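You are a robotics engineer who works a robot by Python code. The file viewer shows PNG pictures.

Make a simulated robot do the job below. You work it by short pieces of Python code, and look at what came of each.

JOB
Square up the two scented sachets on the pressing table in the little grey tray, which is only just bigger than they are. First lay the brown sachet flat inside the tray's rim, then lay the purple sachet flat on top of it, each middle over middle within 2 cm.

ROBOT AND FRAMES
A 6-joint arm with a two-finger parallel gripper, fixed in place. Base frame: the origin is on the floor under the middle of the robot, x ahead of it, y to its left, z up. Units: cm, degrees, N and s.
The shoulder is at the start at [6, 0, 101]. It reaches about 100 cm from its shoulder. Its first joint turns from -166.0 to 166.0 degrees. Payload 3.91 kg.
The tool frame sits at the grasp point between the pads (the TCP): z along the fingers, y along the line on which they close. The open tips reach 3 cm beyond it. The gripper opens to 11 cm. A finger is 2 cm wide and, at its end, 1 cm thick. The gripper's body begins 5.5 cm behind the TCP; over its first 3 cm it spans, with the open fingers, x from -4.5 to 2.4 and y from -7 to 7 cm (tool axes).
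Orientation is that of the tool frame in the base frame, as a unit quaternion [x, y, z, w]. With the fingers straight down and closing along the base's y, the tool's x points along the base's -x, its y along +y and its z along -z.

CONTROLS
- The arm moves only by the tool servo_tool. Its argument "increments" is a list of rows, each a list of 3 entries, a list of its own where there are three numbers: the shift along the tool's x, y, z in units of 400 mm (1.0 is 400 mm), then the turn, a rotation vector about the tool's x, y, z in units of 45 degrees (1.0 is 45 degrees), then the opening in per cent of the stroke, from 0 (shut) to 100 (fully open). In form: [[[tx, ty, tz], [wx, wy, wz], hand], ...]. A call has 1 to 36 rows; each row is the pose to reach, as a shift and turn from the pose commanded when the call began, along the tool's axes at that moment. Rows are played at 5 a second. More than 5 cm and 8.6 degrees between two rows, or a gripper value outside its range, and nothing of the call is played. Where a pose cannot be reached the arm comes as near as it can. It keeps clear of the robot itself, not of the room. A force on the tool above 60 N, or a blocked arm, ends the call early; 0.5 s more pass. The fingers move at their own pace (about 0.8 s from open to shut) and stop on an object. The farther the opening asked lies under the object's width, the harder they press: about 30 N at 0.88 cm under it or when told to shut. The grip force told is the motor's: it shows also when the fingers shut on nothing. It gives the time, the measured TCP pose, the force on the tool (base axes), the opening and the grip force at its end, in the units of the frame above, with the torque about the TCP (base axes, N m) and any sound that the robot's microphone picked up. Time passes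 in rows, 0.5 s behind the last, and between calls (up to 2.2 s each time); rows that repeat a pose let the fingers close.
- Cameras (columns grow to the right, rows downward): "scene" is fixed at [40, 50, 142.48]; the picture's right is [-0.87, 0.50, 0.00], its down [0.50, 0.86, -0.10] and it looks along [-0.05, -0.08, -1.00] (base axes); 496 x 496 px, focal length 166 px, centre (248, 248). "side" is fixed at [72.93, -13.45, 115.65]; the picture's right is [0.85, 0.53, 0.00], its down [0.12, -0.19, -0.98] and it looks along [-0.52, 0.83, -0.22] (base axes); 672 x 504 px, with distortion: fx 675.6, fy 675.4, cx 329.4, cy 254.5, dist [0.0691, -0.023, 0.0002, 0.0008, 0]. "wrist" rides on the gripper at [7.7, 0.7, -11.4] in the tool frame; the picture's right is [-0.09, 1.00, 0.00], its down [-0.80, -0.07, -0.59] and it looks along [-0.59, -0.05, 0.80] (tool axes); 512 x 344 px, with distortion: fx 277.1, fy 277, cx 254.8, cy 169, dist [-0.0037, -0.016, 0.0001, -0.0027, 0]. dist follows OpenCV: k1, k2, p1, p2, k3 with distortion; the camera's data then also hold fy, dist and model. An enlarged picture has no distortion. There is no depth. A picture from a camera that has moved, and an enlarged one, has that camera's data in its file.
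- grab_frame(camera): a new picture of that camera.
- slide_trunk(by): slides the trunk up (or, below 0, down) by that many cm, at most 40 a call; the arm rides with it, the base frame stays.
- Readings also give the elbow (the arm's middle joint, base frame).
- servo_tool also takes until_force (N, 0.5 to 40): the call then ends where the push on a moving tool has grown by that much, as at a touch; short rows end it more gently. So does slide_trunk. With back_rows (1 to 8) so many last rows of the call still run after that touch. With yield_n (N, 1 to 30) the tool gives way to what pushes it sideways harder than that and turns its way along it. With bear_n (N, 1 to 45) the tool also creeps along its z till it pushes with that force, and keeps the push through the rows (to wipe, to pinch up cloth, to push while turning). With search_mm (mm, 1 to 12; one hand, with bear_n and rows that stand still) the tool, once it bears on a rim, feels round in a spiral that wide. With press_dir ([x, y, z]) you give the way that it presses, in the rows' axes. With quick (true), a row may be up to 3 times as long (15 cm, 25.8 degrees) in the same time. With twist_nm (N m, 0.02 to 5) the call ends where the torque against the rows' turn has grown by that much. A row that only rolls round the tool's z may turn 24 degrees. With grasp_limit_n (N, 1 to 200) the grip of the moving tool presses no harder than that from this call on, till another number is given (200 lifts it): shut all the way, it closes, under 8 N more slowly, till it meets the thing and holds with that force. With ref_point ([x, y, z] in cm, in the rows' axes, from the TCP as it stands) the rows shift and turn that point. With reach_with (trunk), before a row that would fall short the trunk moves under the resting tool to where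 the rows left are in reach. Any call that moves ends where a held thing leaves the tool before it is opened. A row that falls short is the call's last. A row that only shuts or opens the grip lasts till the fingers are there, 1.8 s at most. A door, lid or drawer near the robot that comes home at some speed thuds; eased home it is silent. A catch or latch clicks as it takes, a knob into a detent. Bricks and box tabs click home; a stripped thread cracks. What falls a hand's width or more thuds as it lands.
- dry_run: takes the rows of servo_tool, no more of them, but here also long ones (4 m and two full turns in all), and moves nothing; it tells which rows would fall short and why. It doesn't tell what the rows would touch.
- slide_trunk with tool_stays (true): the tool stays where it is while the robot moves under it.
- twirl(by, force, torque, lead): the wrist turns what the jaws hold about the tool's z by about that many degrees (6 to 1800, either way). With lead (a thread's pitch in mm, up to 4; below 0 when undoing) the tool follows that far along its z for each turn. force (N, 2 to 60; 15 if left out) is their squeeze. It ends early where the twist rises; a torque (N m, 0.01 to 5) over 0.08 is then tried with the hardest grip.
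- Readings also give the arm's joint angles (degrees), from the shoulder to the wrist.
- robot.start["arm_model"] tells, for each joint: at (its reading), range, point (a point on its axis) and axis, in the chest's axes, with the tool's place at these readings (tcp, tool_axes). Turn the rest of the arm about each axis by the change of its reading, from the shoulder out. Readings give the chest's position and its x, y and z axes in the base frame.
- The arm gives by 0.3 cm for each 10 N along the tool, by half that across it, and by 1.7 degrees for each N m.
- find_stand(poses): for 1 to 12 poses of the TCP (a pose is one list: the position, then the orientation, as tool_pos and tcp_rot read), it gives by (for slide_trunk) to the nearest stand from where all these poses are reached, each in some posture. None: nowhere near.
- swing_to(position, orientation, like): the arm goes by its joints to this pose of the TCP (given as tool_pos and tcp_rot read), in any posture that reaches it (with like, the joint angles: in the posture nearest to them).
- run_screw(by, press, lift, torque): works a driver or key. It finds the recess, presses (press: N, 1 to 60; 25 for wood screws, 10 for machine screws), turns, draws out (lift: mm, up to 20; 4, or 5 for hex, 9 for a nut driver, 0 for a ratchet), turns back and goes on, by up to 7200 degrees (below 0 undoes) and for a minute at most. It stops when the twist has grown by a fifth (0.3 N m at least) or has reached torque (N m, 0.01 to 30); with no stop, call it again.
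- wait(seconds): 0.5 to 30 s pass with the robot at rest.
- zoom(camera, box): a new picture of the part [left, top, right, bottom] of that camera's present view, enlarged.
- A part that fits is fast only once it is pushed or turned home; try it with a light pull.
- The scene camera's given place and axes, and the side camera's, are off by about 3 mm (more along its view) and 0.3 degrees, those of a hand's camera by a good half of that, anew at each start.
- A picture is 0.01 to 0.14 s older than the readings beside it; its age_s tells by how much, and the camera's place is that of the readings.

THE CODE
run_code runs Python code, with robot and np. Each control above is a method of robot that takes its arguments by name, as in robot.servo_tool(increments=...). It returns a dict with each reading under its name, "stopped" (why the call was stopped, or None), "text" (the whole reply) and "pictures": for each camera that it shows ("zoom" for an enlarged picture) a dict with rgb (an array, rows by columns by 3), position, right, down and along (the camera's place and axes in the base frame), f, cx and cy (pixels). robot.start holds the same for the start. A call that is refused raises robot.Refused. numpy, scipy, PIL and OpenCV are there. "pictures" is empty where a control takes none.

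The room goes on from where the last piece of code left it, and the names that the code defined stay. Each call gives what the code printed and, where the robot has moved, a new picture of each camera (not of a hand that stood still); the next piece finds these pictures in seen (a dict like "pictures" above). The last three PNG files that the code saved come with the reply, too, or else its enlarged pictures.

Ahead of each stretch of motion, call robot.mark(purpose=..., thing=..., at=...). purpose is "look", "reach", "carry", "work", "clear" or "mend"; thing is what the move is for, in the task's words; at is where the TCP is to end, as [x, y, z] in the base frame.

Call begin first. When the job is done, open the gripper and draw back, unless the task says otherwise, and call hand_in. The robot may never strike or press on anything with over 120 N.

Request:
begin()

```text
The code runs in /workdir/runs/start0.
clock: 0.0
tool_pos: [18.57, 30.54, 104.33]
tcp_rot: [0.001, 1.0, -0.001, 0.0]
ft_force: [0.2, 0.2, 0.6]
ft_torque: [-0.02, -0.01, 0.0]
finger_gap: 10.98
grip_force: 0.1
joint angles: [-78.8, 8.9, 0.0, 105.4, 0.0, 65.7, 78.8]
elbow: [6.42, 1.62, 144.24]
trunk travel left (down, up): [-42.5, 11.5]
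chest position: [-0.18, 0.23, 101.01]
chest axes: [[1.0, -0.0002, 0.0003], [0.0002, 1.0, -0.0008], [-0.0003, 0.0008, 1.0]]
at 0 s; pictures: scene, wrist, side
```

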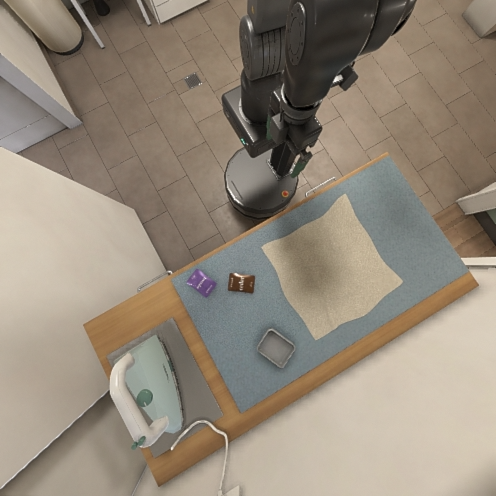

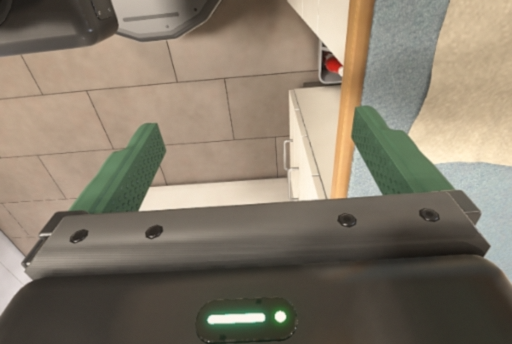

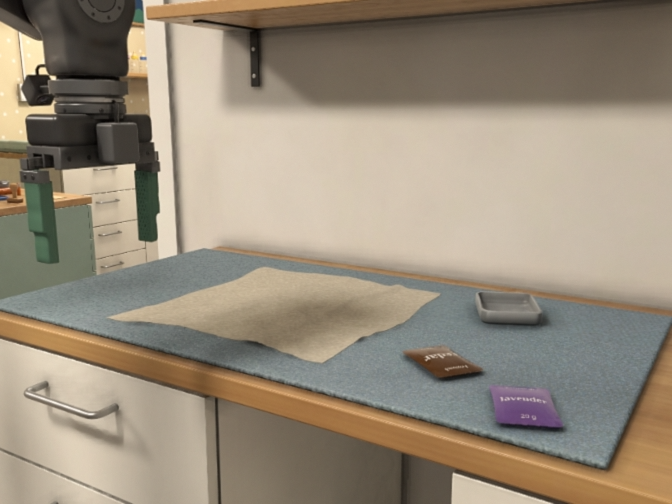

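```python
from PIL import Image
import cv2
print({k:v for k,v in robot.start.items() if k not in('pictures','text')})
for k,p in robot.start['pictures'].items():
    print(k,{a:b for a,b in p.items() if a!='rgb'})
z1=robot.zoom(camera='scene',box=[175,255,265,310])
z2=robot.zoom(camera='scene',box=[240,310,315,385])
z3=robot.zoom(camera='side',box=[390,330,580,445])
z4=robot.zoom(camera='side',box=[455,270,565,345])
for i,z in enumerate([z1,z2,z3,z4]):
    p=z['pictures']['zoom']
    print(p['rgb'].shape,{a:b for a,b in p.items() if a!='rgb'})
    Image.fromarray(p['rgb']).save(f'z{i+1}.png')
```

```text
{'stopped': None, 'clock': 0.0, 'tool_pos': [18.57, 30.54, 104.33], 'tcp_rot': [0.001, 1.0, -0.001, 0.0], 'ft_force': [0.2, 0.2, 0.6], 'ft_torque': [-0.02, -0.01, 0.0], 'finger_gap': 10.98, 'grip_force': 0.1, 'joint angles': [-78.8, 8.9, 0.0, 105.4, 0.0, 65.7, 78.8], 'elbow': [6.42, 1.62, 144.24], 'trunk travel left (down, up)': [-42.5, 11.5], 'chest position': [-0.18, 0.23, 101.01], 'chest axes': [[1.0, -0.0002, 0.0003], [0.0002, 1.0, -0.0008], [-0.0003, 0.0008, 1.0]], 'arm_model': {'at': [-78.78, 8.89, 0.0, 105.38, 0.0, 65.74, 78.79], 'range': [[-164.0, 164.0], [-84.0, 118.0], [0.0, 0.0], [2.0, 152.0], [-164.0, 164.0], [-115.0, 115.0], [-172.0, 172.0]], 'point': [[6.02, -0.06, -17.99], [6.03, -0.08, 0.01], [6.42, 1.87, 12.76], [6.37, 1.56, 43.27], [8.01, 9.85, 33.98], [18.74, 30.48, 23.93], [18.74, 30.49, 16.93]], 'axis': [[-0.0003, 0.0008, -1.0], [-0.9809, 0.1946, 0.0004], [0.0, 0.0, 0.0], [-0.9809, 0.1946, 0.0004], [0.1773, 0.8945, -0.4104], [-0.9809, 0.1946, 0.0004], [-0.0003, 0.0007, -1.0]], 'slides': [False, False, False, False, False, False, False], 'tcp': [18.74, 30.5, 3.43], 'tool_axes': [[-1.0, 0.0001, 0.0003], [0.0001, 1.0, 0.0007], [-0.0003, 0.0007, -1.0]]}}
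scene {'position': array([ 40.  ,  50.  , 142.48]), 'right': array([-0.8664,  0.4994,  0.    ]), 'down': array([ 0.4971,  0.8623, -0.0963]), 'along': array([-0.0481, -0.0834, -0.9954]), 'f': 166.2, 'cx': 248.0, 'cy': 248.0, 'age_s': 0.053}
wrist {'position': array([ 10.9 ,  31.28, 115.77]), 'right': array([ 0.0896,  0.996 , -0.0023]), 'down': array([ 0.8006, -0.0706,  0.595 ]), 'along': array([ 0.5924, -0.0552, -0.8038]), 'f': 277.1, 'cx': 254.8, 'cy': 169.0, 'fy': 277.0, 'dist': array([-0.0037, -0.016 ,  0.0001, -0.0027,  0.    ]), 'model': 'radial', 'age_s': 0.04}
side {'position': array([ 72.93, -13.45, 115.65]), 'right': array([0.847 , 0.5316, 0.    ]), 'down': array([ 0.1166, -0.1857, -0.9757]), 'along': array([-0.5187,  0.8264, -0.2192]), 'f': 675.6, 'cx': 329.4, 'cy': 254.5, 'fy': 675.4, 'dist': array([ 0.0691, -0.023 ,  0.0002,  0.0008,  0.    ]), 'model': 'radial', 'age_s': 0.042}
(496, 496, 3) {'position': array([ 40.  ,  50.  , 142.48]), 'right': array([-0.8664,  0.4994,  0.    ]), 'down': array([ 0.4971,  0.8623, -0.0963]), 'along': array([-0.0481, -0.0834, -0.9954]), 'f': 916.0, 'cx': 402.3, 'cy': 57.9, 'age_s': 0.053}
(496, 496, 3) {'position': array([ 40.  ,  50.  , 142.48]), 'right': array([-0.8664,  0.4994,  0.    ]), 'down': array([ 0.4971,  0.8623, -0.0963]), 'along': array([-0.0481, -0.0834, -0.9954]), 'f': 1099.2, 'cx': 52.9, 'cy': -410.0, 'age_s': 0.053}
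(506, 672, 3) {'position': array([ 72.93, -13.45, 115.65]), 'right': array([0.847 , 0.5316, 0.    ]), 'down': array([ 0.1166, -0.1857, -0.9757]), 'along': array([-0.5187,  0.8264, -0.2192]), 'f': 2418.1, 'cx': -215.6, 'cy': -219.9, 'age_s': 0.042}
(506, 672, 3) {'position': array([ 72.93, -13.45, 115.65]), 'right': array([0.847 , 0.5316, 0.    ]), 'down': array([ 0.1166, -0.1857, -0.9757]), 'along': array([-0.5187,  0.8264, -0.2192]), 'f': 4186.5, 'cx': -775.4, 'cy': -74.3, 'age_s': 0.042}
at 0 s; pictures: z2.png, z3.png, z4.png
```

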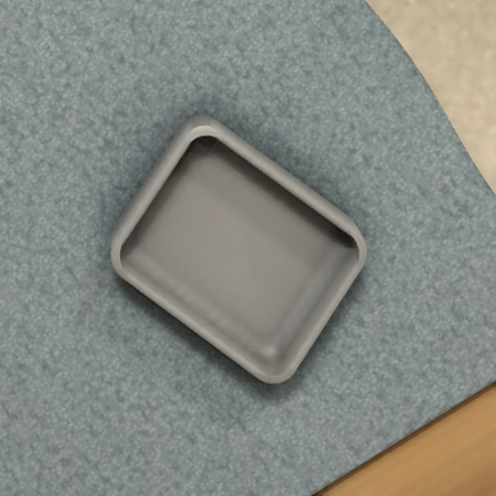

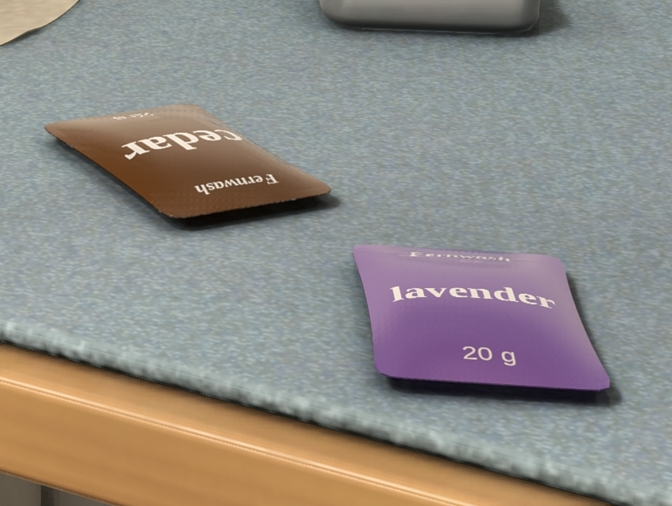

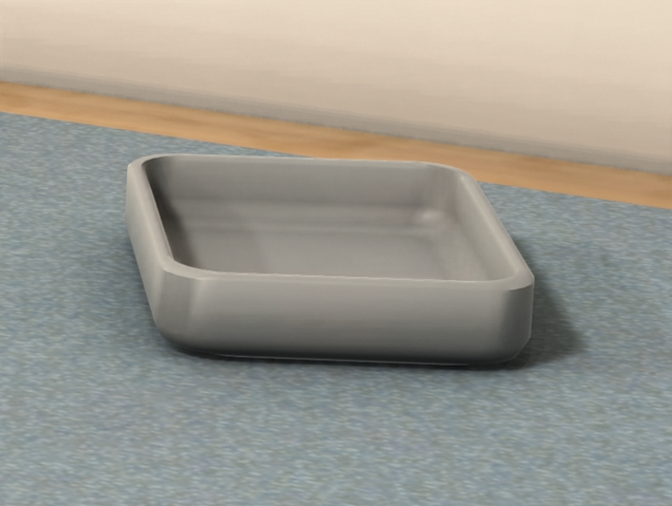

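View /workdir/runs/start0/z1.png

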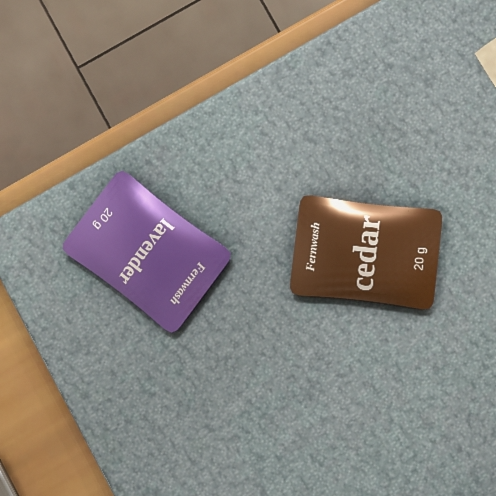

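```python
P=[z['pictures']['zoom'] for z in (z1,z2,z3,z4)]
def ray(p,u,v):
    if 'dist' in p:
        K=np.array([[p['f'],0,p['cx']],[0,p['fy'],p['cy']],[0,0,1]])
        x,y=cv2.undistortPoints(np.array([[[u,v]]],float),K,np.array(p['dist']))[0,0]
    else: x,y=(u-p['cx'])/p['f'],(v-p['cy'])/p['f']
    d=np.array(p['along'])+x*np.array(p['right'])+y*np.array(p['down'])
    return np.array(p['position']),d/np.linalg.norm(d)
def tri(*rs):
    A=np.zeros((3,3));b=np.zeros(3)
    for o,d in rs:
        M=np.eye(3)-np.outer(d,d);A+=M;b+=M@o
    x=np.linalg.solve(A,b)
    return x,max(np.linalg.norm(np.cross(x-o,d)) for o,d in rs)
def onz(p,u,v,z):
    o,d=ray(p,u,v);return o+d*(z-o[2])/d[2]
def proj(p,X):
    X=np.array(X,float)-p['position']
    c=np.array([X@p['right'],X@p['down'],X@p['along']])
    if 'dist' in p:
        K=np.array([[p['f'],0,p['cx']],[0,p['fy'],p['cy']],[0,0,1]])
        return cv2.projectPoints(c[None],np.zeros(3),np.zeros(3),K,np.array(p['dist']))[0].ravel()
    return np.array([p['cx']+p['f']*c[0]/c[2],p['cy']+p['f']*c[1]/c[2]])
np.set_printoptions(precision=2,suppress=True)
pur=[((122,168),(374,376)),((61,247),(611,391)),((174,336),(567,255)),((233,250),(353,244))]
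bro=[((301,194),(168,220)),((289,295),(336,191)),((434,312),(195,103)),((443,208),(41,125))]
for n,l in(('pur',pur),('bro',bro)):
    X=[]
    for a,b in l:
        x,e=tri(ray(P[0],*a),ray(P[2],*b));print(n,x,e);X.append(x)
    X=np.array(X);print(X.mean(0),[np.linalg.norm(X[i]-X[(i+1)%4]) for i in range(4)])
print('text', tri(ray(P[0],146,250),ray(P[2],472,295)))
print('20g', tri(ray(P[0],103,219),ray(P[2],490,356)))
S=robot.start['pictures']
print('mat corner',tri(ray(S['scene'],171,277),ray(S['side'],608,467)))
print('mat corner',tri(ray(S['scene'],473,277),ray(S['side'],205,248)))
print('cloth',tri(ray(S['scene'],261,246),ray(S['side'],322,362)),tri(ray(S['scene'],315,339),ray(S['side'],440,293)),tri(ray(S['scene'],346,194),ray(S['side'],109,318)))
for a,b in [((200,124),(170,272)),((111,260),(530,285)),((278,384),(465,168)),((367,250),(135,158))]:
    print('tray',tri(ray(P[1],*a),ray(P[3],*b)))
```

```text
pur [55.3  42.77 87.22] 0.11890106786336323
pur [60.65 45.06 87.24] 0.1240393368164772
pur [57.41 52.98 87.18] 0.21380589929610902
pur [51.98 50.37 87.25] 0.23245234879336446
[56.34 47.8  87.22] [np.float64(5.822203721200024), np.float64(8.560232773019955), np.float64(6.028519968451289), np.float64(8.29511479700268)]
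bro [46.76 49.47 87.16] 0.10817761808863935
bro [50.25 54.26 87.16] 0.08070520569292539
bro [43.39 59.46 87.04] 0.15827538575398303
bro [39.95 54.49 87.16] 0.25263631008863663
[45.09 54.42 87.13] [np.float64(5.930704407292473), np.float64(8.610070987496977), np.float64(6.04218103940588), np.float64(8.4671697115588)]
text (array([56.26, 47.77, 87.72]), np.float64(0.16007775283865544))
20g (array([57.63, 44.89, 87.49]), np.float64(0.12408525649876197))
mat corner (array([64.78, 41.04, 86.58]), np.float64(0.4620592109127428))
mat corner (array([-24.25,  91.9 ,  85.34]), np.float64(0.19031201332161418))
cloth (array([33.51, 47.12, 86.96]), np.float64(0.35352712474172127)) (array([33.47, 81.46, 86.73]), np.float64(0.14885447532525045)) (array([-1.16, 46.3 , 86.67]), np.float64(0.520781328739907))
tray (array([44.08, 70.88, 88.46]), np.float64(0.06765062974220735))
tray (array([50.86, 74.1 , 88.42]), np.float64(0.14135617921393326))
tray (array([46.96, 82.72, 88.33]), np.float64(0.18145486999565957))
tray (array([40.14, 79.67, 88.33]), np.float64(5.321772904622536e-05))
at 0 s; pictures: none, as the robot has not moved
```

```python
def zz(cam,box,name=None,scale=1):
    p=robot.zoom(camera=cam,box=box)['pictures']['zoom']
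    if name: 
        im=Image.fromarray(p['rgb'])
        im.resize((int(im.width*scale),int(im.height*scale)),Image.BICUBIC).save(name)
    return p
def ortho(p,z,c,ang,half=7,res=0.02):
    n=int(2*half/res)
    a=np.radians(ang);ex=np.array([np.cos(a),np.sin(a),0]);ey=np.array([-np.sin(a),np.cos(a),0])
    u,v=np.meshgrid((np.arange(n)-n/2)*res,-(np.arange(n)-n/2)*res)
    X=np.array([c[0],c[1],z])+u[...,None]*ex+v[...,None]*ey-p['position']
    cc=np.stack([X@p['right'],X@p['down'],X@p['along']],-1)
    x=cc[...,0]/cc[...,2];y=cc[...,1]/cc[...,2]
    if 'dist' in p:
        k1,k2,p1,p2,k3=p['dist'];r2=x*x+y*y;s=1+k1*r2+k2*r2**2+k3*r2**3
        x,y=x*s+2*p1*x*y+p2*(r2+2*x*x),y*s+p1*(r2+2*y*y)+2*p2*x*y
    im=cv2.remap(p['rgb'],(p['cx']+p['f']*x).astype('f4'),(p['cy']+p.get('fy',p['f'])*y).astype('f4'),cv2.INTER_CUBIC)
    im=im.copy();g=im.copy()
    for k in range(-int(half),int(half)+1):
        q=int(round(n/2+k/res));col=(255,0,0) if k==0 else (255,255,0)
        cv2.line(g,(q,0),(q,n),col,1);cv2.line(g,(0,q),(n,q),col,1)
    return cv2.addWeighted(im,.7,g,.3,0)
a=ortho(P[1],88.4,(45.5,76.85),24.5);b=ortho(P[3],88.4,(45.5,76.85),24.5)
Image.fromarray(np.hstack([a,b])).save('o1.png')
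f=zz('side',[0,130,190,280],'f.png',1.3)
s=zz('side',[480,375,580,440],'s.png',1.3)
```

```text
at 0 s; pictures: o1.png, f.png, s.png
```

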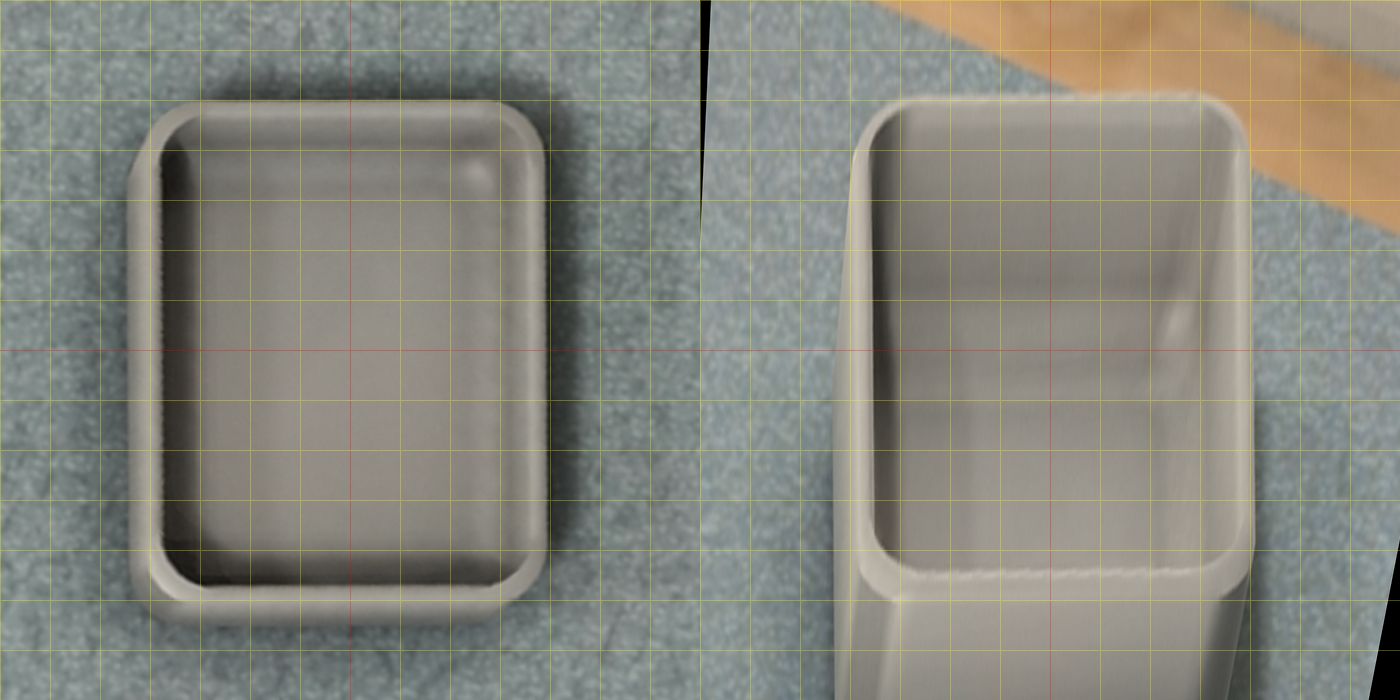

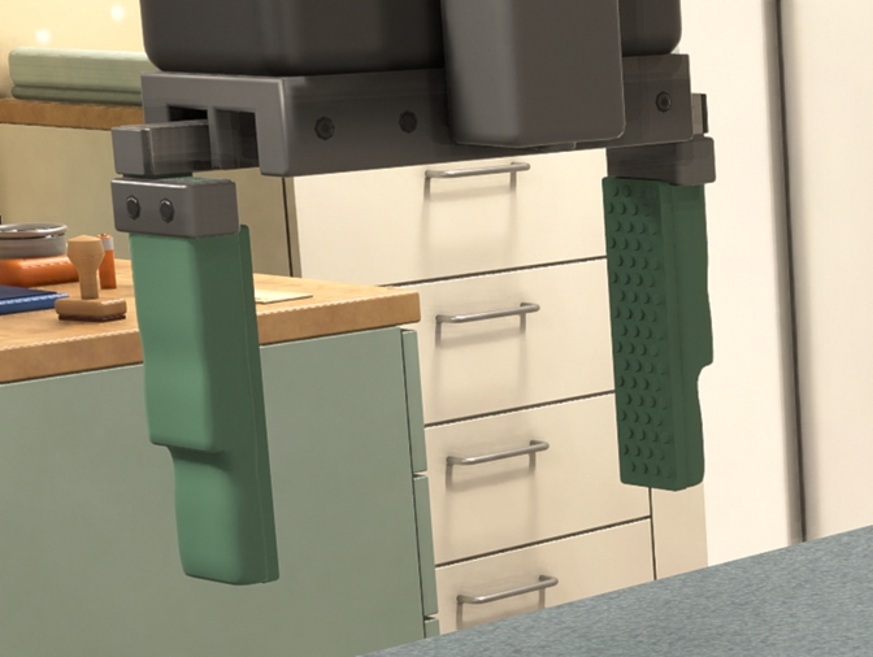

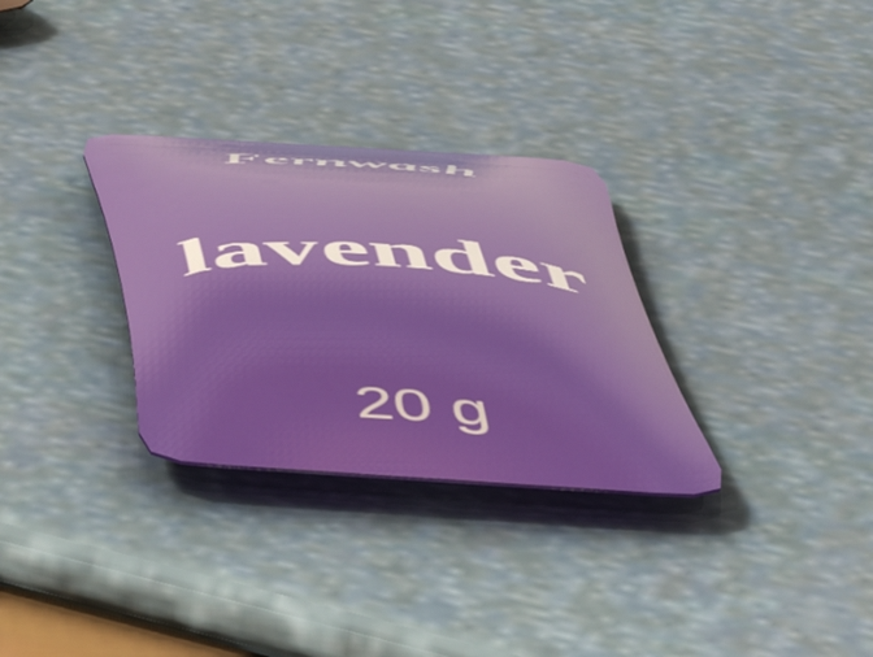

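```python
from scipy.spatial.transform import Rotation as R, Slerp
from scipy.optimize import least_squares
AM=robot.start['arm_model']
def fk(q):
    T=np.eye(4);T[:3,:3]=np.array(AM['tool_axes']).T;T[:3,3]=AM['tcp']
    for i in reversed(range(7)):
        ax=np.array(AM['axis'][i])
        if not ax.any(): continue
        r=R.from_rotvec(ax/np.linalg.norm(ax)*np.radians(q[i]-AM['at'][i])).as_matrix();p=np.array(AM['point'][i])
        M=np.eye(4);M[:3,:3]=r;M[:3,3]=p-r@p;T=M@T
    return T
def ik(pos,rot,chest=(-0.18,0.23,101.01),q0=None):
    q0=np.array(q0 if q0 is not None else [-50,60,0,40,0,60,80.])
    def f(q):
        T=fk(q);return np.r_[T[:3,3]+chest-pos,30*(R.from_matrix(T[:3,:3])*rot.inv()).as_rotvec(),q[2]]
    lo=np.array([r[0] for r in AM['range']])-1e-3;hi=np.array([r[1] for r in AM['range']])+1e-3
    s=least_squares(f,q0,bounds=(lo,hi));return s.x,np.linalg.norm(s.fun)
def hv(h): return np.array([np.cos(np.radians(h)),np.sin(np.radians(h)),0])
UP=np.array([0,0,1.])
def ori(h,t):
    t=np.radians(t);x=np.cos(t)*hv(h)+np.sin(t)*UP;z=np.sin(t)*hv(h)-np.cos(t)*UP
    return R.from_matrix(np.c_[x,np.cross(z,x),z])
cur=(np.array(robot.start['tool_pos']),R.from_quat(robot.start['tcp_rot']))
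def rows(poses,base=None):
    p0,r0=base or cur
    return [[list(map(float,r0.inv().apply(p-p0)/40)),list(map(float,np.degrees((r0.inv()*r).as_rotvec())/45)),float(g)] for p,r,g in poses]
TRAY=np.array([45.45,76.83,88.4]);TH=114.5
for t in (25,30,33,36,40):
    tr=np.radians(t);low=np.sin(tr)+3*np.cos(tr);ah=-np.cos(tr)+3*np.sin(tr)+.18
    for dz in (0.1,3):
        p=TRAY-hv(TH)*(ah+0.5)+UP*(low+dz)
        print(t,dz,p,*ik(p,ori(TH,t)))
        print('    ',robot.dry_run(increments=rows([(p,ori(TH,t),70)]))['text'])
a=ortho(P[0],87.2,(45.09,54.42),53.2,half=6);b=ortho(P[0],87.2,(56.34,47.8),22.9,half=6)
Image.fromarray(np.hstack([a,b])).save('o2.png')
```

```text
25 0.1 [45.88 75.88 91.64] [-61.77  81.06   0.     2.    19.67  79.84 127.07] 1.774138886851571
     would fall short: row 1 (row 1: joint 3 at its end (1 is at the shoulder); short by 3.0 cm and 4.0 degrees; no clear posture reaches the last pose from here; it does with the tool turned by [27.0, -9.0, -9.0] degrees about the base axes; with reach_with the robot looks for a place from which the rows are in reach)
25 3 [45.88 75.88 94.54] [-61.8   79.03   0.     2.    19.55  81.4  127.78] 2.08583778891953
     would fall short: row 1 (row 1: joint 3 at its end (1 is at the shoulder); short by 3.4 cm and 4.0 degrees; no clear posture reaches the last pose from here; it does with the tool turned by [27.0, -9.0, -9.0] degrees about the base axes; with reach_with the robot looks for a place from which the rows are in reach)
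30 0.1 [45.99 75.63 91.6 ] [-60.5   81.22  -0.     2.    24.21  78.16 125.12] 0.8895736065408822
     would fall short: row 1 (row 1: joint 3 at its end (1 is at the shoulder); short by 1.7 cm and 2.0 degrees; no clear posture reaches the last pose from here; it does with the tool turned by [27.0, -8.0, -11.0] degrees about the base axes; with reach_with the robot looks for a place from which the rows are in reach)
30 3 [45.99 75.63 94.5 ] [-60.52  79.18   0.     2.    24.03  79.7  126.  ] 1.1807143177941806
     would fall short: row 1 (row 1: joint 3 at its end (1 is at the shoulder); short by 2.1 cm and 3.0 degrees; no clear posture reaches the last pose from here; it does with the tool turned by [27.0, -8.0, -11.0] degrees about the base axes; with reach_with the robot looks for a place from which the rows are in reach)
33 0.1 [46.06 75.49 91.56] [-59.72  81.38   0.     2.    27.03  77.2  123.82] 0.38287379683002243
     would fall short: row 1 (row 1: joint 3 at its end (1 is at the shoulder); short by 0.9 cm and 1.0 degrees; the last pose is in reach with the trunk moved by 5.0 cm; with reach_with the robot looks for a place from which the rows are in reach)
33 3 [46.06 75.49 94.46] [-59.75  79.33   0.     2.    26.81  78.72 124.8 ] 0.6592418057437571
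     would fall short: row 1 (row 1: joint 3 at its end (1 is at the shoulder); short by 1.3 cm and 2.0 degrees; the last pose is in reach with the trunk moved by 10.0 cm; with reach_with the robot looks for a place from which the rows are in reach)
36 0.1 [46.13 75.34 91.51] [-58.94  81.15   0.     2.94  29.98  75.71 122.17] 7.960065797917991e-13
     every row is in reach
36 3 [46.13 75.34 94.41] [-58.97  79.52   0.     2.    29.66  77.76 123.51] 0.15605607622306594
     would fall short: row 1 (row 1: joint 3 at its end (1 is at the shoulder); short by 0.5 cm and 1.0 degrees; the last pose is in reach with the trunk moved by 5.0 cm; with reach_with the robot looks for a place from which the rows are in reach)
40 0.1 [46.21 75.15 91.44] [-57.93  79.31  -0.     7.71  34.36  71.74 118.65] 5.300858140241422e-13
     every row is in reach
40 3 [46.21 75.15 94.34] [-57.96  78.02  -0.     6.    33.83  74.22 120.43] 1.1900260255535565e-13
     every row is in reach
at 0 s; pictures: scene, wrist, side, o2.png
```

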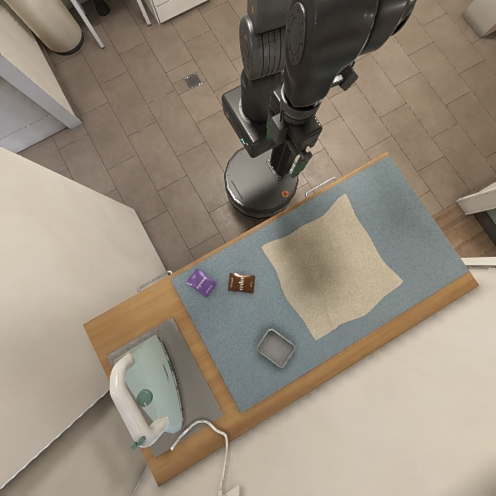

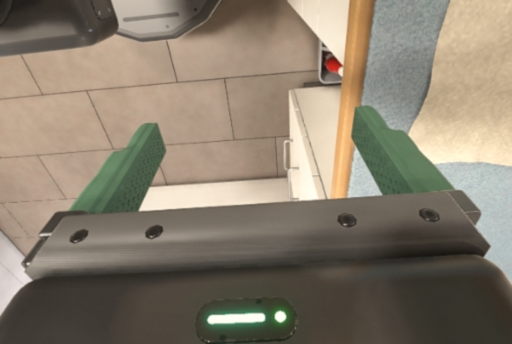

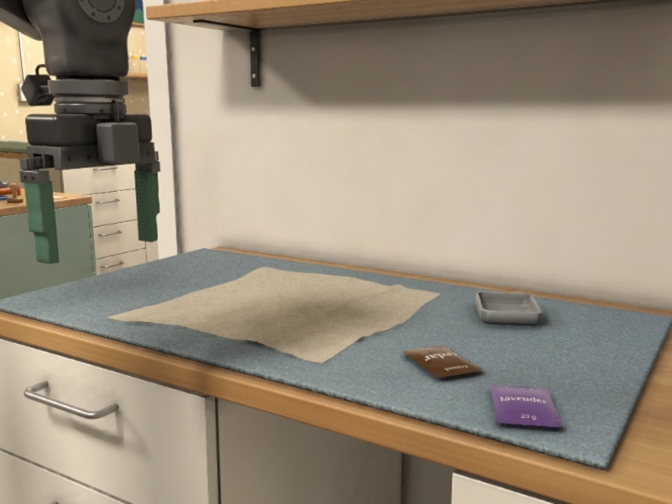

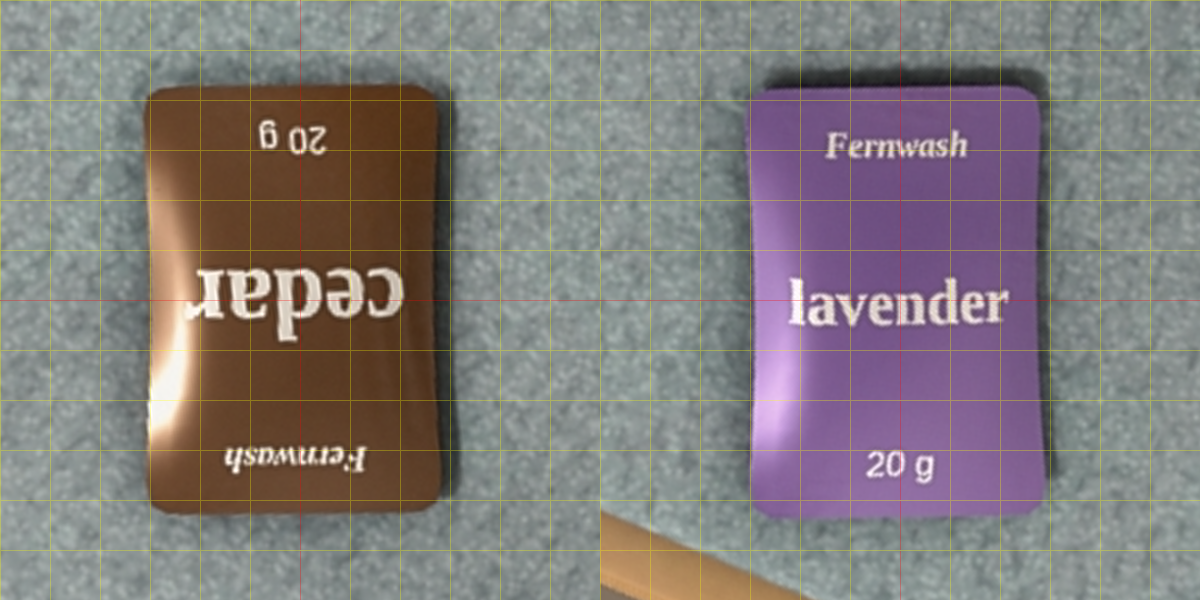

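```python
TILT=39;tr=np.radians(TILT);LOW=np.sin(tr)+3*np.cos(tr);AH=-np.cos(tr)+3*np.sin(tr)+.1;OFF=0.7
BRO=np.array([45.09,54.42,87.2])-0.14*hv(53.2);BH=143.8
PUR=np.array([56.34,47.8,87.2])-0.06*hv(22.9)-0.04*hv(112.9);PH=113.7
def tcp_for(c,h,ztip): 
    p=np.array(c,float)-hv(h)*(AH+OFF);p[2]=ztip+LOW;return p
from scipy.special import comb
def path(ctrl,r1,g1,n,g0=None,rot_span=(0,1),g_span=(0,1)):
    p0,r0=cur;C=np.array([p0]+list(ctrl));m=len(C)-1;out=[]
    g0=G if g0 is None else g0
    sl=Slerp([0,1],R.concatenate([r0,r1]))
    ts=np.linspace(0,1,400);B=sum(comb(m,k)*(ts**k*(1-ts)**(m-k))[:,None]*C[k] for k in range(m+1))
    L=np.r_[0,np.cumsum(np.linalg.norm(np.diff(B,axis=0),axis=1))];L=L/L[-1] if L[-1]>1e-6 else ts
    for i in range(1,n+1):
        u=i/n;s=u*u*(3-2*u)
        p=np.array([np.interp(s,L,B[:,j]) for j in range(3)])
        a=np.clip((s-rot_span[0])/(rot_span[1]-rot_span[0]),0,1);b=np.clip((s-g_span[0])/(g_span[1]-g_span[0]),0,1)
        out.append((p,sl(a),g0+(g1-g0)*b))
    return out
G=100
def go(poses,**kw):
    global cur,G,last
    last=robot.servo_tool(increments=rows(poses),**kw)
    if last['stopped']: cur=(np.array(last['tool_pos']),R.from_quat(last['tcp_rot']))
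    else: cur=(poses[-1][0],poses[-1][1])
    G=poses[-1][2]
    print(last['text']);print('cmd',cur[0],'rot err',np.degrees((R.from_quat(last['tcp_rot'])*cur[1].inv()).as_rotvec()))
    return last
for nm,c,h,z in(('bro',BRO,BH,86.7),('pur',PUR,PH,86.7),('tray',TRAY,TH,88.5),('tray hover',TRAY,TH,91)):
    p=tcp_for(c,h,z);print(nm,p,*ik(p,ori(h,TILT)),robot.dry_run(increments=rows([(p,ori(h,TILT),70)]))['text'])
pre=tcp_for(BRO,BH,90.7)
ps=path([pre+np.array([-4,-5,7]),pre],ori(BH,TILT),78,16,rot_span=(0,.92))
d=robot.dry_run(increments=rows(ps));print(d['text'])
if 'every row' in d['text']:
    robot.mark(purpose='reach',thing='brown sachet',at=list(map(float,pre)))
    go(ps)
```

```text
bro [46.55 53.18 89.66] [-45.87  63.61   0.    43.05  38.97  81.99  73.42] 2.1189248029348548e-11 every row is in reach
pur [57.07 45.99 89.66] [-35.33  60.51  -0.    49.24  41.78  67.55  85.99] 1.643260262022234e-11 every row is in reach
tray [46.24 75.09 91.46] [-58.11  79.53  -0.     7.01  33.3   72.52 119.36] 3.042938137485974e-11 every row is in reach
tray hover [46.24 75.09 93.96] [-58.13  78.44  -0.     5.49  32.87  74.71 120.87] 5.768495531604404e-11 every row is in reach
every row is in reach
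clock: 4.7
tool_pos: [46.67, 53.27, 93.97]
tcp_rot: [0.291, 0.896, 0.102, -0.32]
ft_force: [-0.1, 0.0, 0.4]
ft_torque: [-0.02, -0.03, -0.01]
finger_gap: 8.6
grip_force: 0.1
joint angles: [-46.0, 60.4, 0.0, 41.9, 38.9, 85.5, 76.0]
elbow: [30.31, 25.03, 126.74]
joints allow a turn about the tool's z of: [90.0, -240.0]
trunk travel left (down, up): [-42.5, 11.5]
chest position: [0.09, 0.24, 100.96]
chest axes: [[1.0, 0.0, -0.0012], [0.0, 1.0, -0.0018], [0.0012, 0.0018, 1.0]]
cmd [46.55 53.18 93.66] rot err [-0.02  0.31  0.28]
at 5 s; pictures: scene, wrist, side
```

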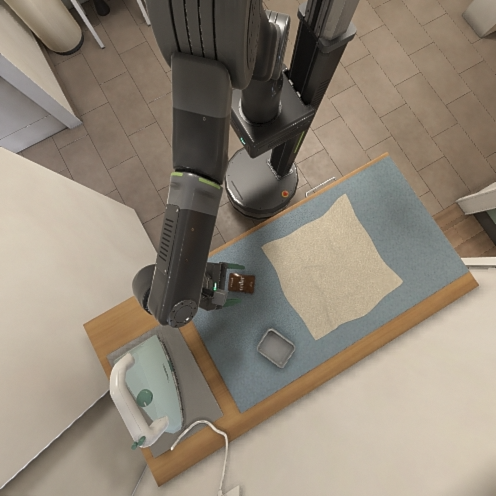

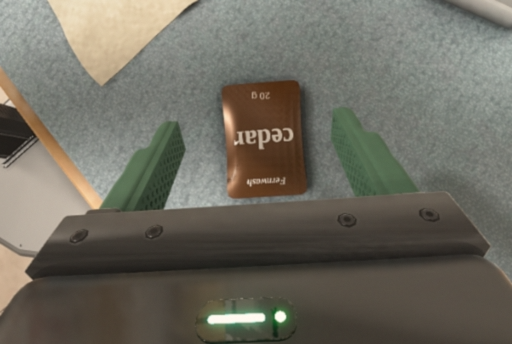

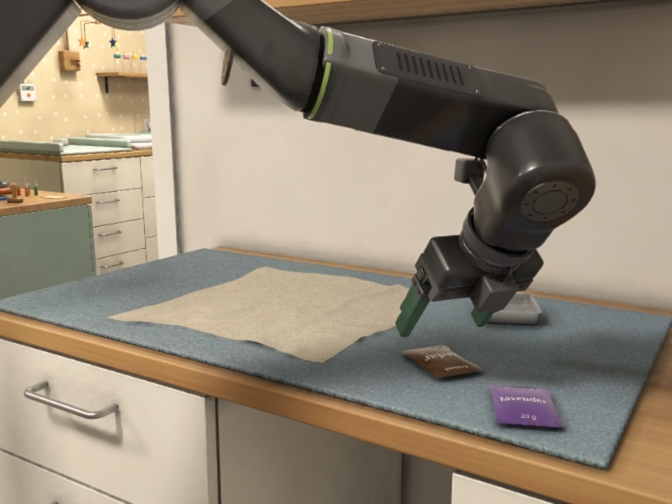

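```python
def state():
    return np.array(last['tool_pos']),R.from_quat(last['tcp_rot']),last['finger_gap']
def overlay(p,name,extra=(),scale=1.5):
    tp,trot,g=state();im=cv2.resize(p['rgb'],None,fx=scale,fy=scale,interpolation=cv2.INTER_CUBIC)
    def line(a,b,col):
        cv2.line(im,tuple(np.round((proj(p,a)+.5)*scale-.5).astype(int)),tuple(np.round((proj(p,b)+.5)*scale-.5).astype(int)),col,1,cv2.LINE_AA)
    for s in(-1,1):
        c=[tp+trot.apply([x,s*(g/2+y),3]) for x,y in((-1,0),(1,0),(1,1),(-1,1))]
        for i in range(4):
            line(c[i],c[(i+1)%4],(255,0,0));line(c[i],c[i]-trot.apply([0,0,2]),(255,0,0))
    for c,h,l,w in extra:
        q=[np.array(c)+hv(h)*a*l/2+hv(h+90)*b*w/2 for a,b in((1,1),(1,-1),(-1,-1),(-1,1))]
        for i in range(4): line(q[i],q[(i+1)%4],(255,255,0))
    Image.fromarray(im).save(name)
w=zz('wrist',[150,50,390,211]);overlay(w,'w.png',[(BRO,BH,8.55,5.85)])
s=zz('side',[380,280,530,392]);overlay(s,'s.png',[(BRO,BH,8.55,5.85)])
c=zz('scene',[200,250,270,320]);overlay(c,'c.png',[(BRO,BH,8.55,5.85)])
W1=w;S1=s;C1=c;ST1=state()
```

```text
at 5 s; pictures: w.png, s.png, c.png
```

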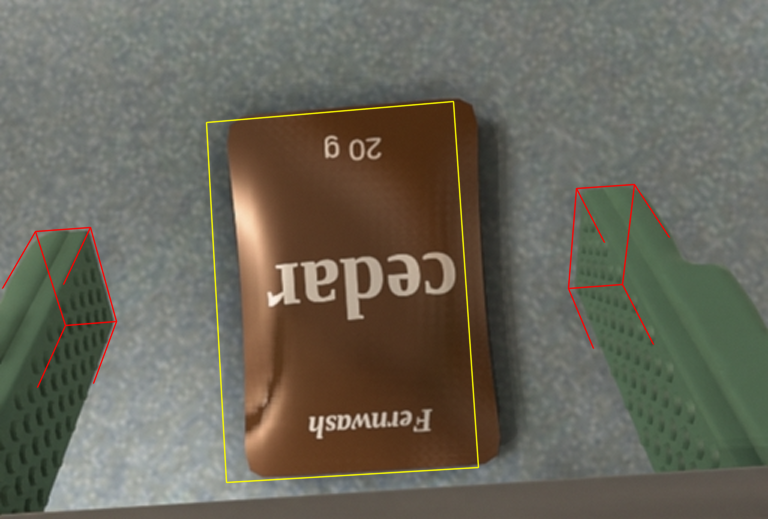

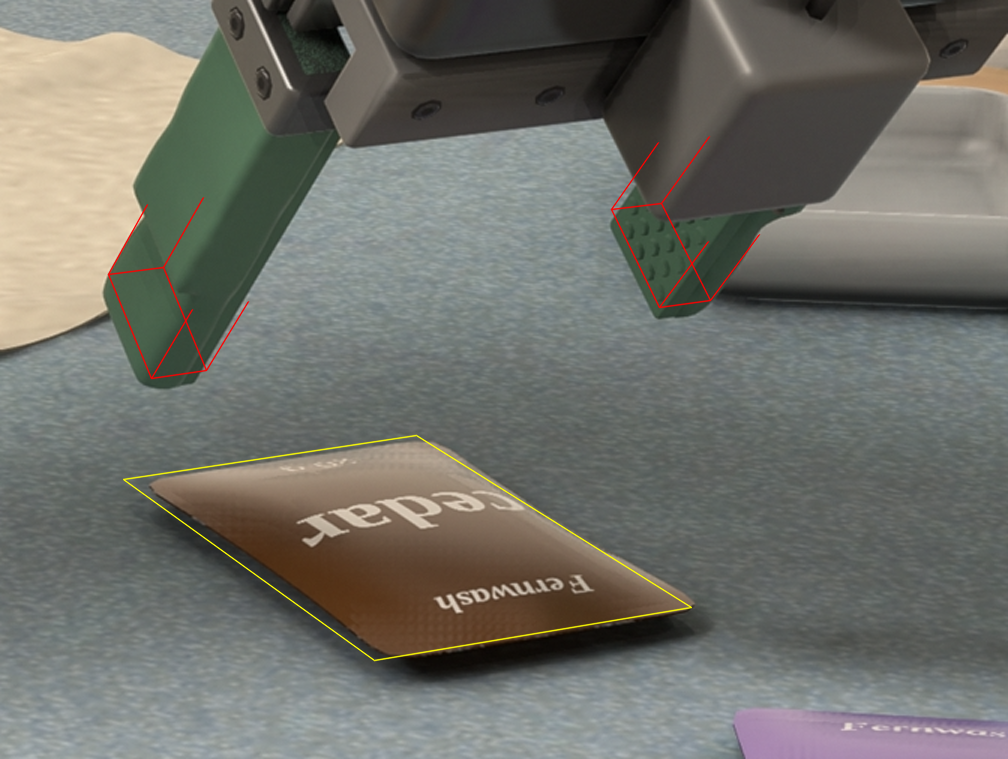

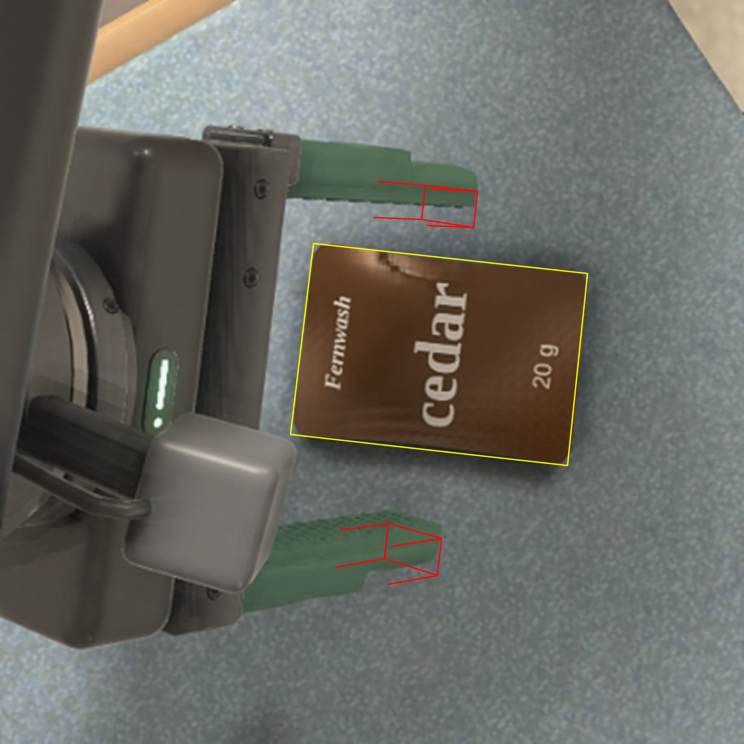

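```python
def u15(a): return (np.array(a,float)+.5)/1.5-.5
def corr(p,d,frame=None):
    q=dict(p);A=np.c_[p['right'],p['down'],p['along']]
    A2=A@R.from_rotvec(np.radians(d[3:])).as_matrix()
    q['position']=p['position']+A@d[:3];q['right'],q['down'],q['along']=A2.T;return q
tp,trot,g=ST1
F=lambda x,y:tp+trot.apply([x,y*g/2,3])
known=[('wrist',W1,u15((88,228)),F(1,-1)),('wrist',W1,u15((577,189)),F(1,1)),('wrist',W1,u15((114,322)),F(-1,-1)),('wrist',W1,u15((571,291)),F(-1,1)),
 ('scene',C1,u15((476,207)),F(1,-1)),('scene',C1,u15((441,524)),F(1,1)),('scene',C1,u15((390,510)),F(-1,1)),
 ('side',S1,u15((610,225)),F(1,1)),('side',S1,u15((656,319)),F(-1,1)),('side',S1,u15((197,384)),F(-1,-1))]
free=[[('wrist',W1,u15(a)),('side',S1,u15(b)),('scene',C1,u15(c))] for a,b,c in [
 ((247,478),(382,659),(314,243)),((501,462),(699,606),(290,435)),((475,96),(428,440),(567,465)),((226,119),(145,484),(588,272)),
 ((431,431),(588,589),(325,389)),((309,416),(436,597),(350,296)),((356,149),(316,466),(543,369))]]
free+=[[('scene',P[0],np.array(a,float)),('side',P[2],np.array(b,float))] for a,b in pur]
def bundle():
    names=['wrist','side','scene'];sig={'wrist':[.18,.18,.25,.18,.18,.18],'side':[.3,.3,.5,.3,.3,.3],'scene':[.3,.3,.5,.3,.3,.3]}
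    X0=np.array([tri(*[ray(p,*uv) for _,p,uv in ob])[0] for ob in free])
    def f(v):
        D={n:v[6*i:6*i+6] for i,n in enumerate(names)};X=v[18:].reshape(-1,3);r=[D[n]/sig[n] for n in names]
        def e(n,p,uv,x): return (proj(corr(p,D[n]),x)-uv)*np.linalg.norm(x-p['position'])/p['f']/0.06
        r+=[e(*k) for k in known]
        for x,ob in zip(X,free): r+=[e(n,p,uv,x) for n,p,uv in ob]
        return np.concatenate(r)
    s=least_squares(f,np.r_[np.zeros(18),X0.ravel()],loss='soft_l1')
    print('rms',np.sqrt(np.mean(s.fun**2)),abs(s.fun).max())
    return {n:s.x[6*i:6*i+6] for i,n in enumerate(names)},s.x[18:].reshape(-1,3)
D,X=bundle();print(D);print(X);print('brown',X[:4].mean(0),'purple',X[7:11].mean(0))
def head(Q): 
    d=Q[2]+Q[3]-Q[0]-Q[1];e=Q[1]+Q[2]-Q[0]-Q[3]
    return np.degrees(np.arctan2(d[1],d[0])),np.degrees(np.arctan2(e[1],e[0]))+90
print(head(X[:4]),head(X[7:11]))
sc=corr(S['scene'],D['scene']);sd=corr(S['side'],D['side']);wr=corr(seen['wrist'],D['wrist'])
print('cloth corner',tri(ray(sc,261,246),ray(sd,322,362),ray(wr,102,86)))
a=ortho(corr(P[1],D['scene']),88.6,(45.7,77.2),24.5);b=ortho(corr(P[3],D['side']),88.6,(45.7,77.2),24.5)
Image.fromarray(np.hstack([a,b])).save('o1.png')
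```

```text
rms 0.7401940025469974 2.413373852592147
{'wrist': array([-0.01, -0.04,  0.14, -0.01, -0.06, -0.  ]), 'side': array([ 0.1 , -0.01,  0.61,  0.1 ,  0.07, -0.08]), 'scene': array([-0.04,  0.25,  0.38, -0.33, -0.02, -0.09])}
[[46.91 49.89 87.36]
 [50.33 54.58 87.38]
 [43.53 59.55 87.32]
 [40.14 54.86 87.3 ]
 [48.75 53.84 87.58]
 [46.78 51.9  87.67]
 [42.72 56.65 87.57]
 [55.34 43.23 87.36]
 [60.65 45.52 87.39]
 [57.4  53.36 87.37]
 [52.02 50.75 87.42]]
brown [45.23 54.72 87.34] purple [56.35 48.22 87.38]
(np.float64(143.7556169949241), np.float64(144.02004018388524)) (np.float64(113.17988282093772), np.float64(114.6153377858692))
cloth corner (array([33.72, 47.63, 86.97]), np.float64(0.2952488730308422))
at 5 s; pictures: o1.png
```

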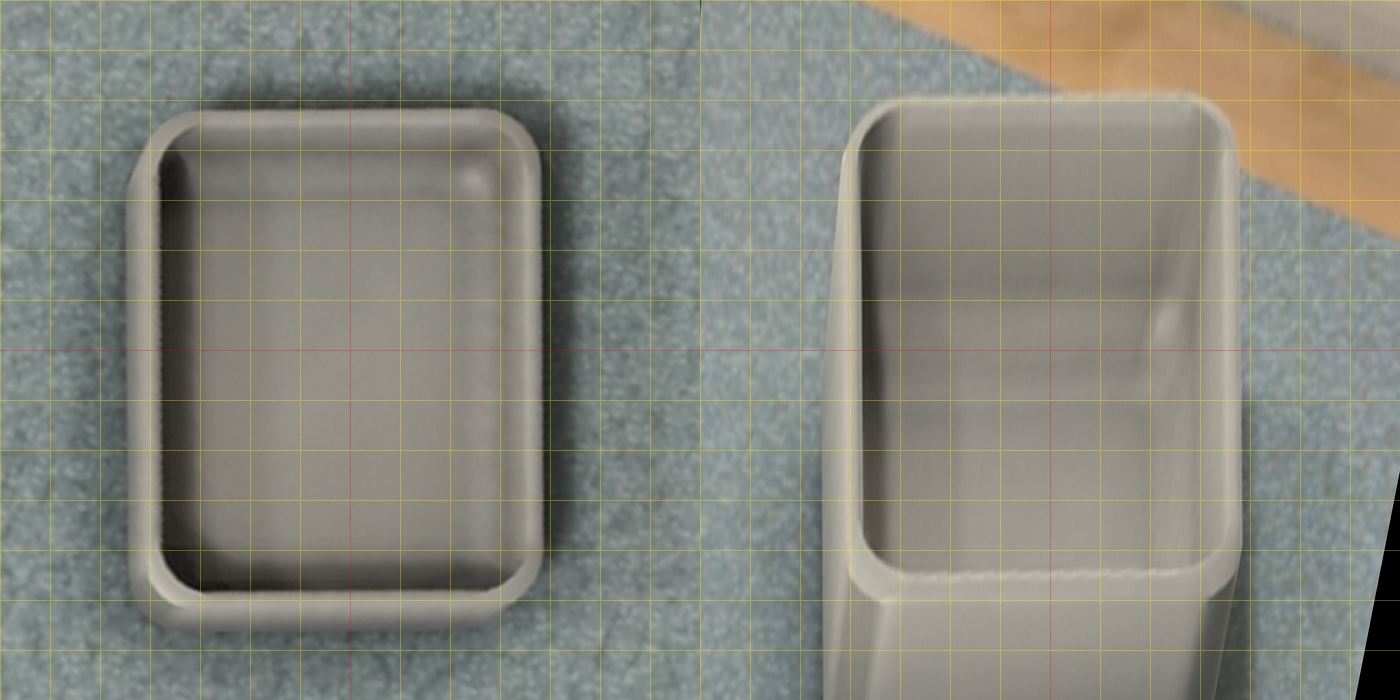

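```python
BRO=np.array([45.25,54.74,87.35]);BH=143.9
PUR=np.array([56.35,48.22,87.38])-0.05*hv(23.7);PH=113.7
err=np.array(last['tool_pos'])-cur[0];err[2]=0
g=tcp_for(BRO,BH,86.8)-err*0.7
ps=path([g+UP*1.8,g+UP*.5],ori(BH,TILT),70,9)
ps+=[(g+UP*dz,ori(BH,TILT),70) for dz in np.arange(0.4,-0.65,-0.1)]
robot.mark(purpose='reach',thing='brown sachet',at=list(map(float,g)))
go(ps,until_force=2)
print('tip z',last['tool_pos'][2]-LOW)
s=corr(zz('side',[380,300,510,398]),D['side']);overlay(s,'s.png',[(BRO,BH,8.55,5.85)])
w=corr(zz('wrist',[140,20,400,195]),D['wrist']);overlay(w,'w.png',[(BRO,BH,8.55,5.85)])
```

```text
clock: 8.8
tool_pos: [46.69, 53.79, 89.66]
tcp_rot: [0.29, 0.896, 0.103, -0.32]
ft_force: [0.8, 0.0, 1.1]
ft_torque: [-0.05, 0.02, 0.03]
finger_gap: 7.78
grip_force: 0.0
joint angles: [-46.1, 63.9, 0.0, 41.9, 39.2, 82.6, 73.8]
elbow: [31.53, 26.26, 124.4]
joints allow a turn about the tool's z of: [90.0, -240.0]
trunk travel left (down, up): [-42.5, 11.5]
chest position: [0.1, 0.24, 100.95]
chest axes: [[1.0, 0.0, -0.0013], [0.0, 1.0, -0.0018], [0.0013, 0.0018, 1.0]]
stopped in row 18: the force on the tool changed by as much as was asked; the commanded pose now lies on the row's line, as far along as the tool got
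cmd [46.69 53.79 89.66] rot err [0. 0. 0.]
tip z 86.69924172457925
at 9 s; pictures: scene, wrist, side, s.png, w.png
```

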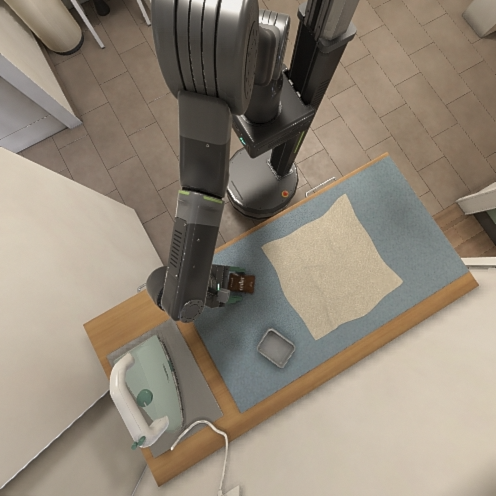

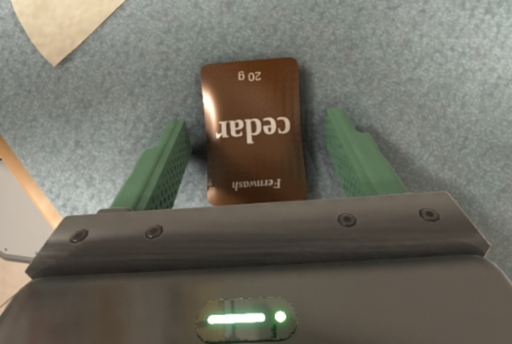

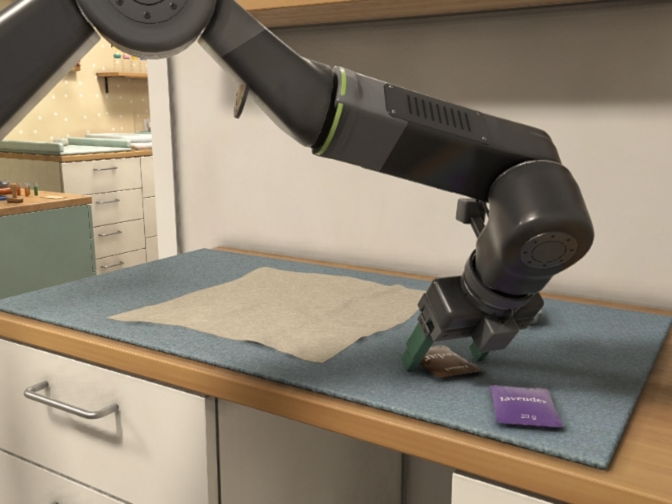

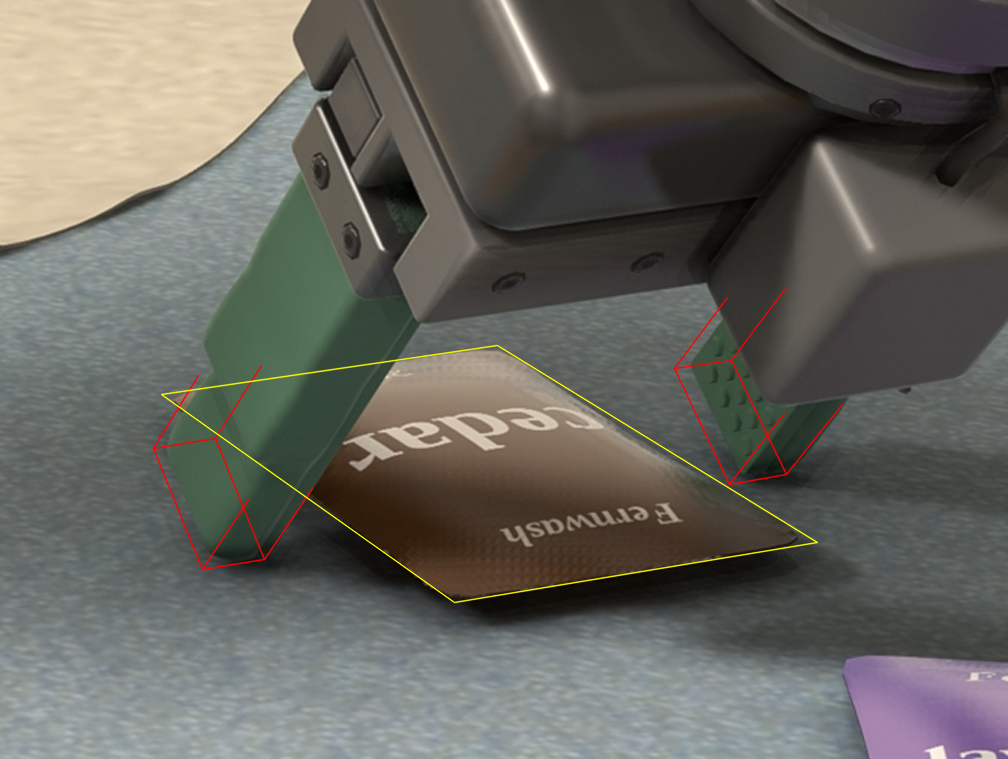

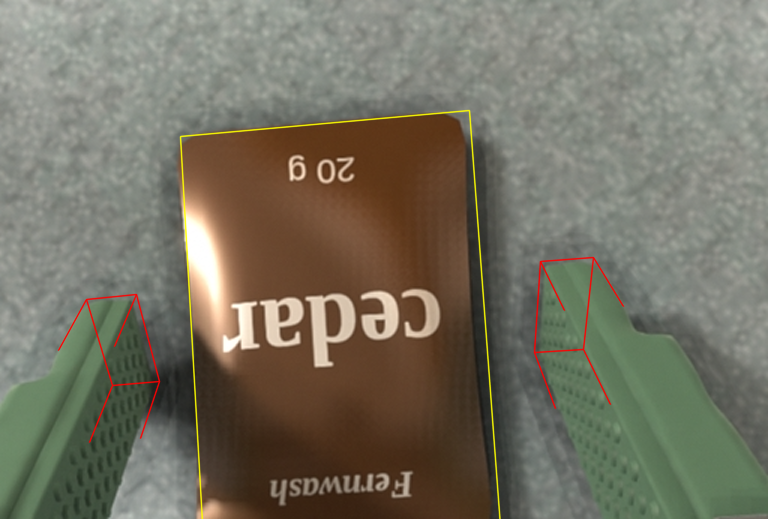

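```python
cur=(np.array([g[0],g[1],last['tool_pos'][2]]),ori(BH,TILT))
p=cur[0]+UP*0.1-hv(BH-90)*0.1
robot.mark(purpose='reach',thing='brown sachet',at=list(map(float,p)))
go([(p,cur[1],66),(p,cur[1],0)],grasp_limit_n=7)
s=corr(zz('side',[380,300,510,398]),D['side']);overlay(s,'s.png',[(BRO,BH,8.55,5.85)])
w=corr(zz('wrist',[120,40,390,221]),D['wrist']);overlay(w,'w.png',[(BRO,BH,8.55,5.85)])
```

```text
clock: 11.1
tool_pos: [46.67, 53.6, 89.79]
tcp_rot: [0.291, 0.896, 0.103, -0.319]
ft_force: [1.6, -0.1, 0.7]
ft_torque: [-0.01, 0.02, -0.01]
finger_gap: 5.56
grip_force: 6.5
joint angles: [-46.2, 63.7, 0.0, 42.2, 39.1, 82.5, 73.9]
elbow: [31.22, 26.12, 124.56]
joints allow a turn about the tool's z of: [90.0, -240.0]
trunk travel left (down, up): [-42.5, 11.5]
chest position: [0.1, 0.25, 100.96]
chest axes: [[1.0, 0.0, -0.0012], [0.0, 1.0, -0.0018], [0.0012, 0.0018, 1.0]]
cmd [46.65 53.47 89.76] rot err [0.05 0.18 0.14]
at 11 s; pictures: scene, wrist, side, s.png, w.png
```

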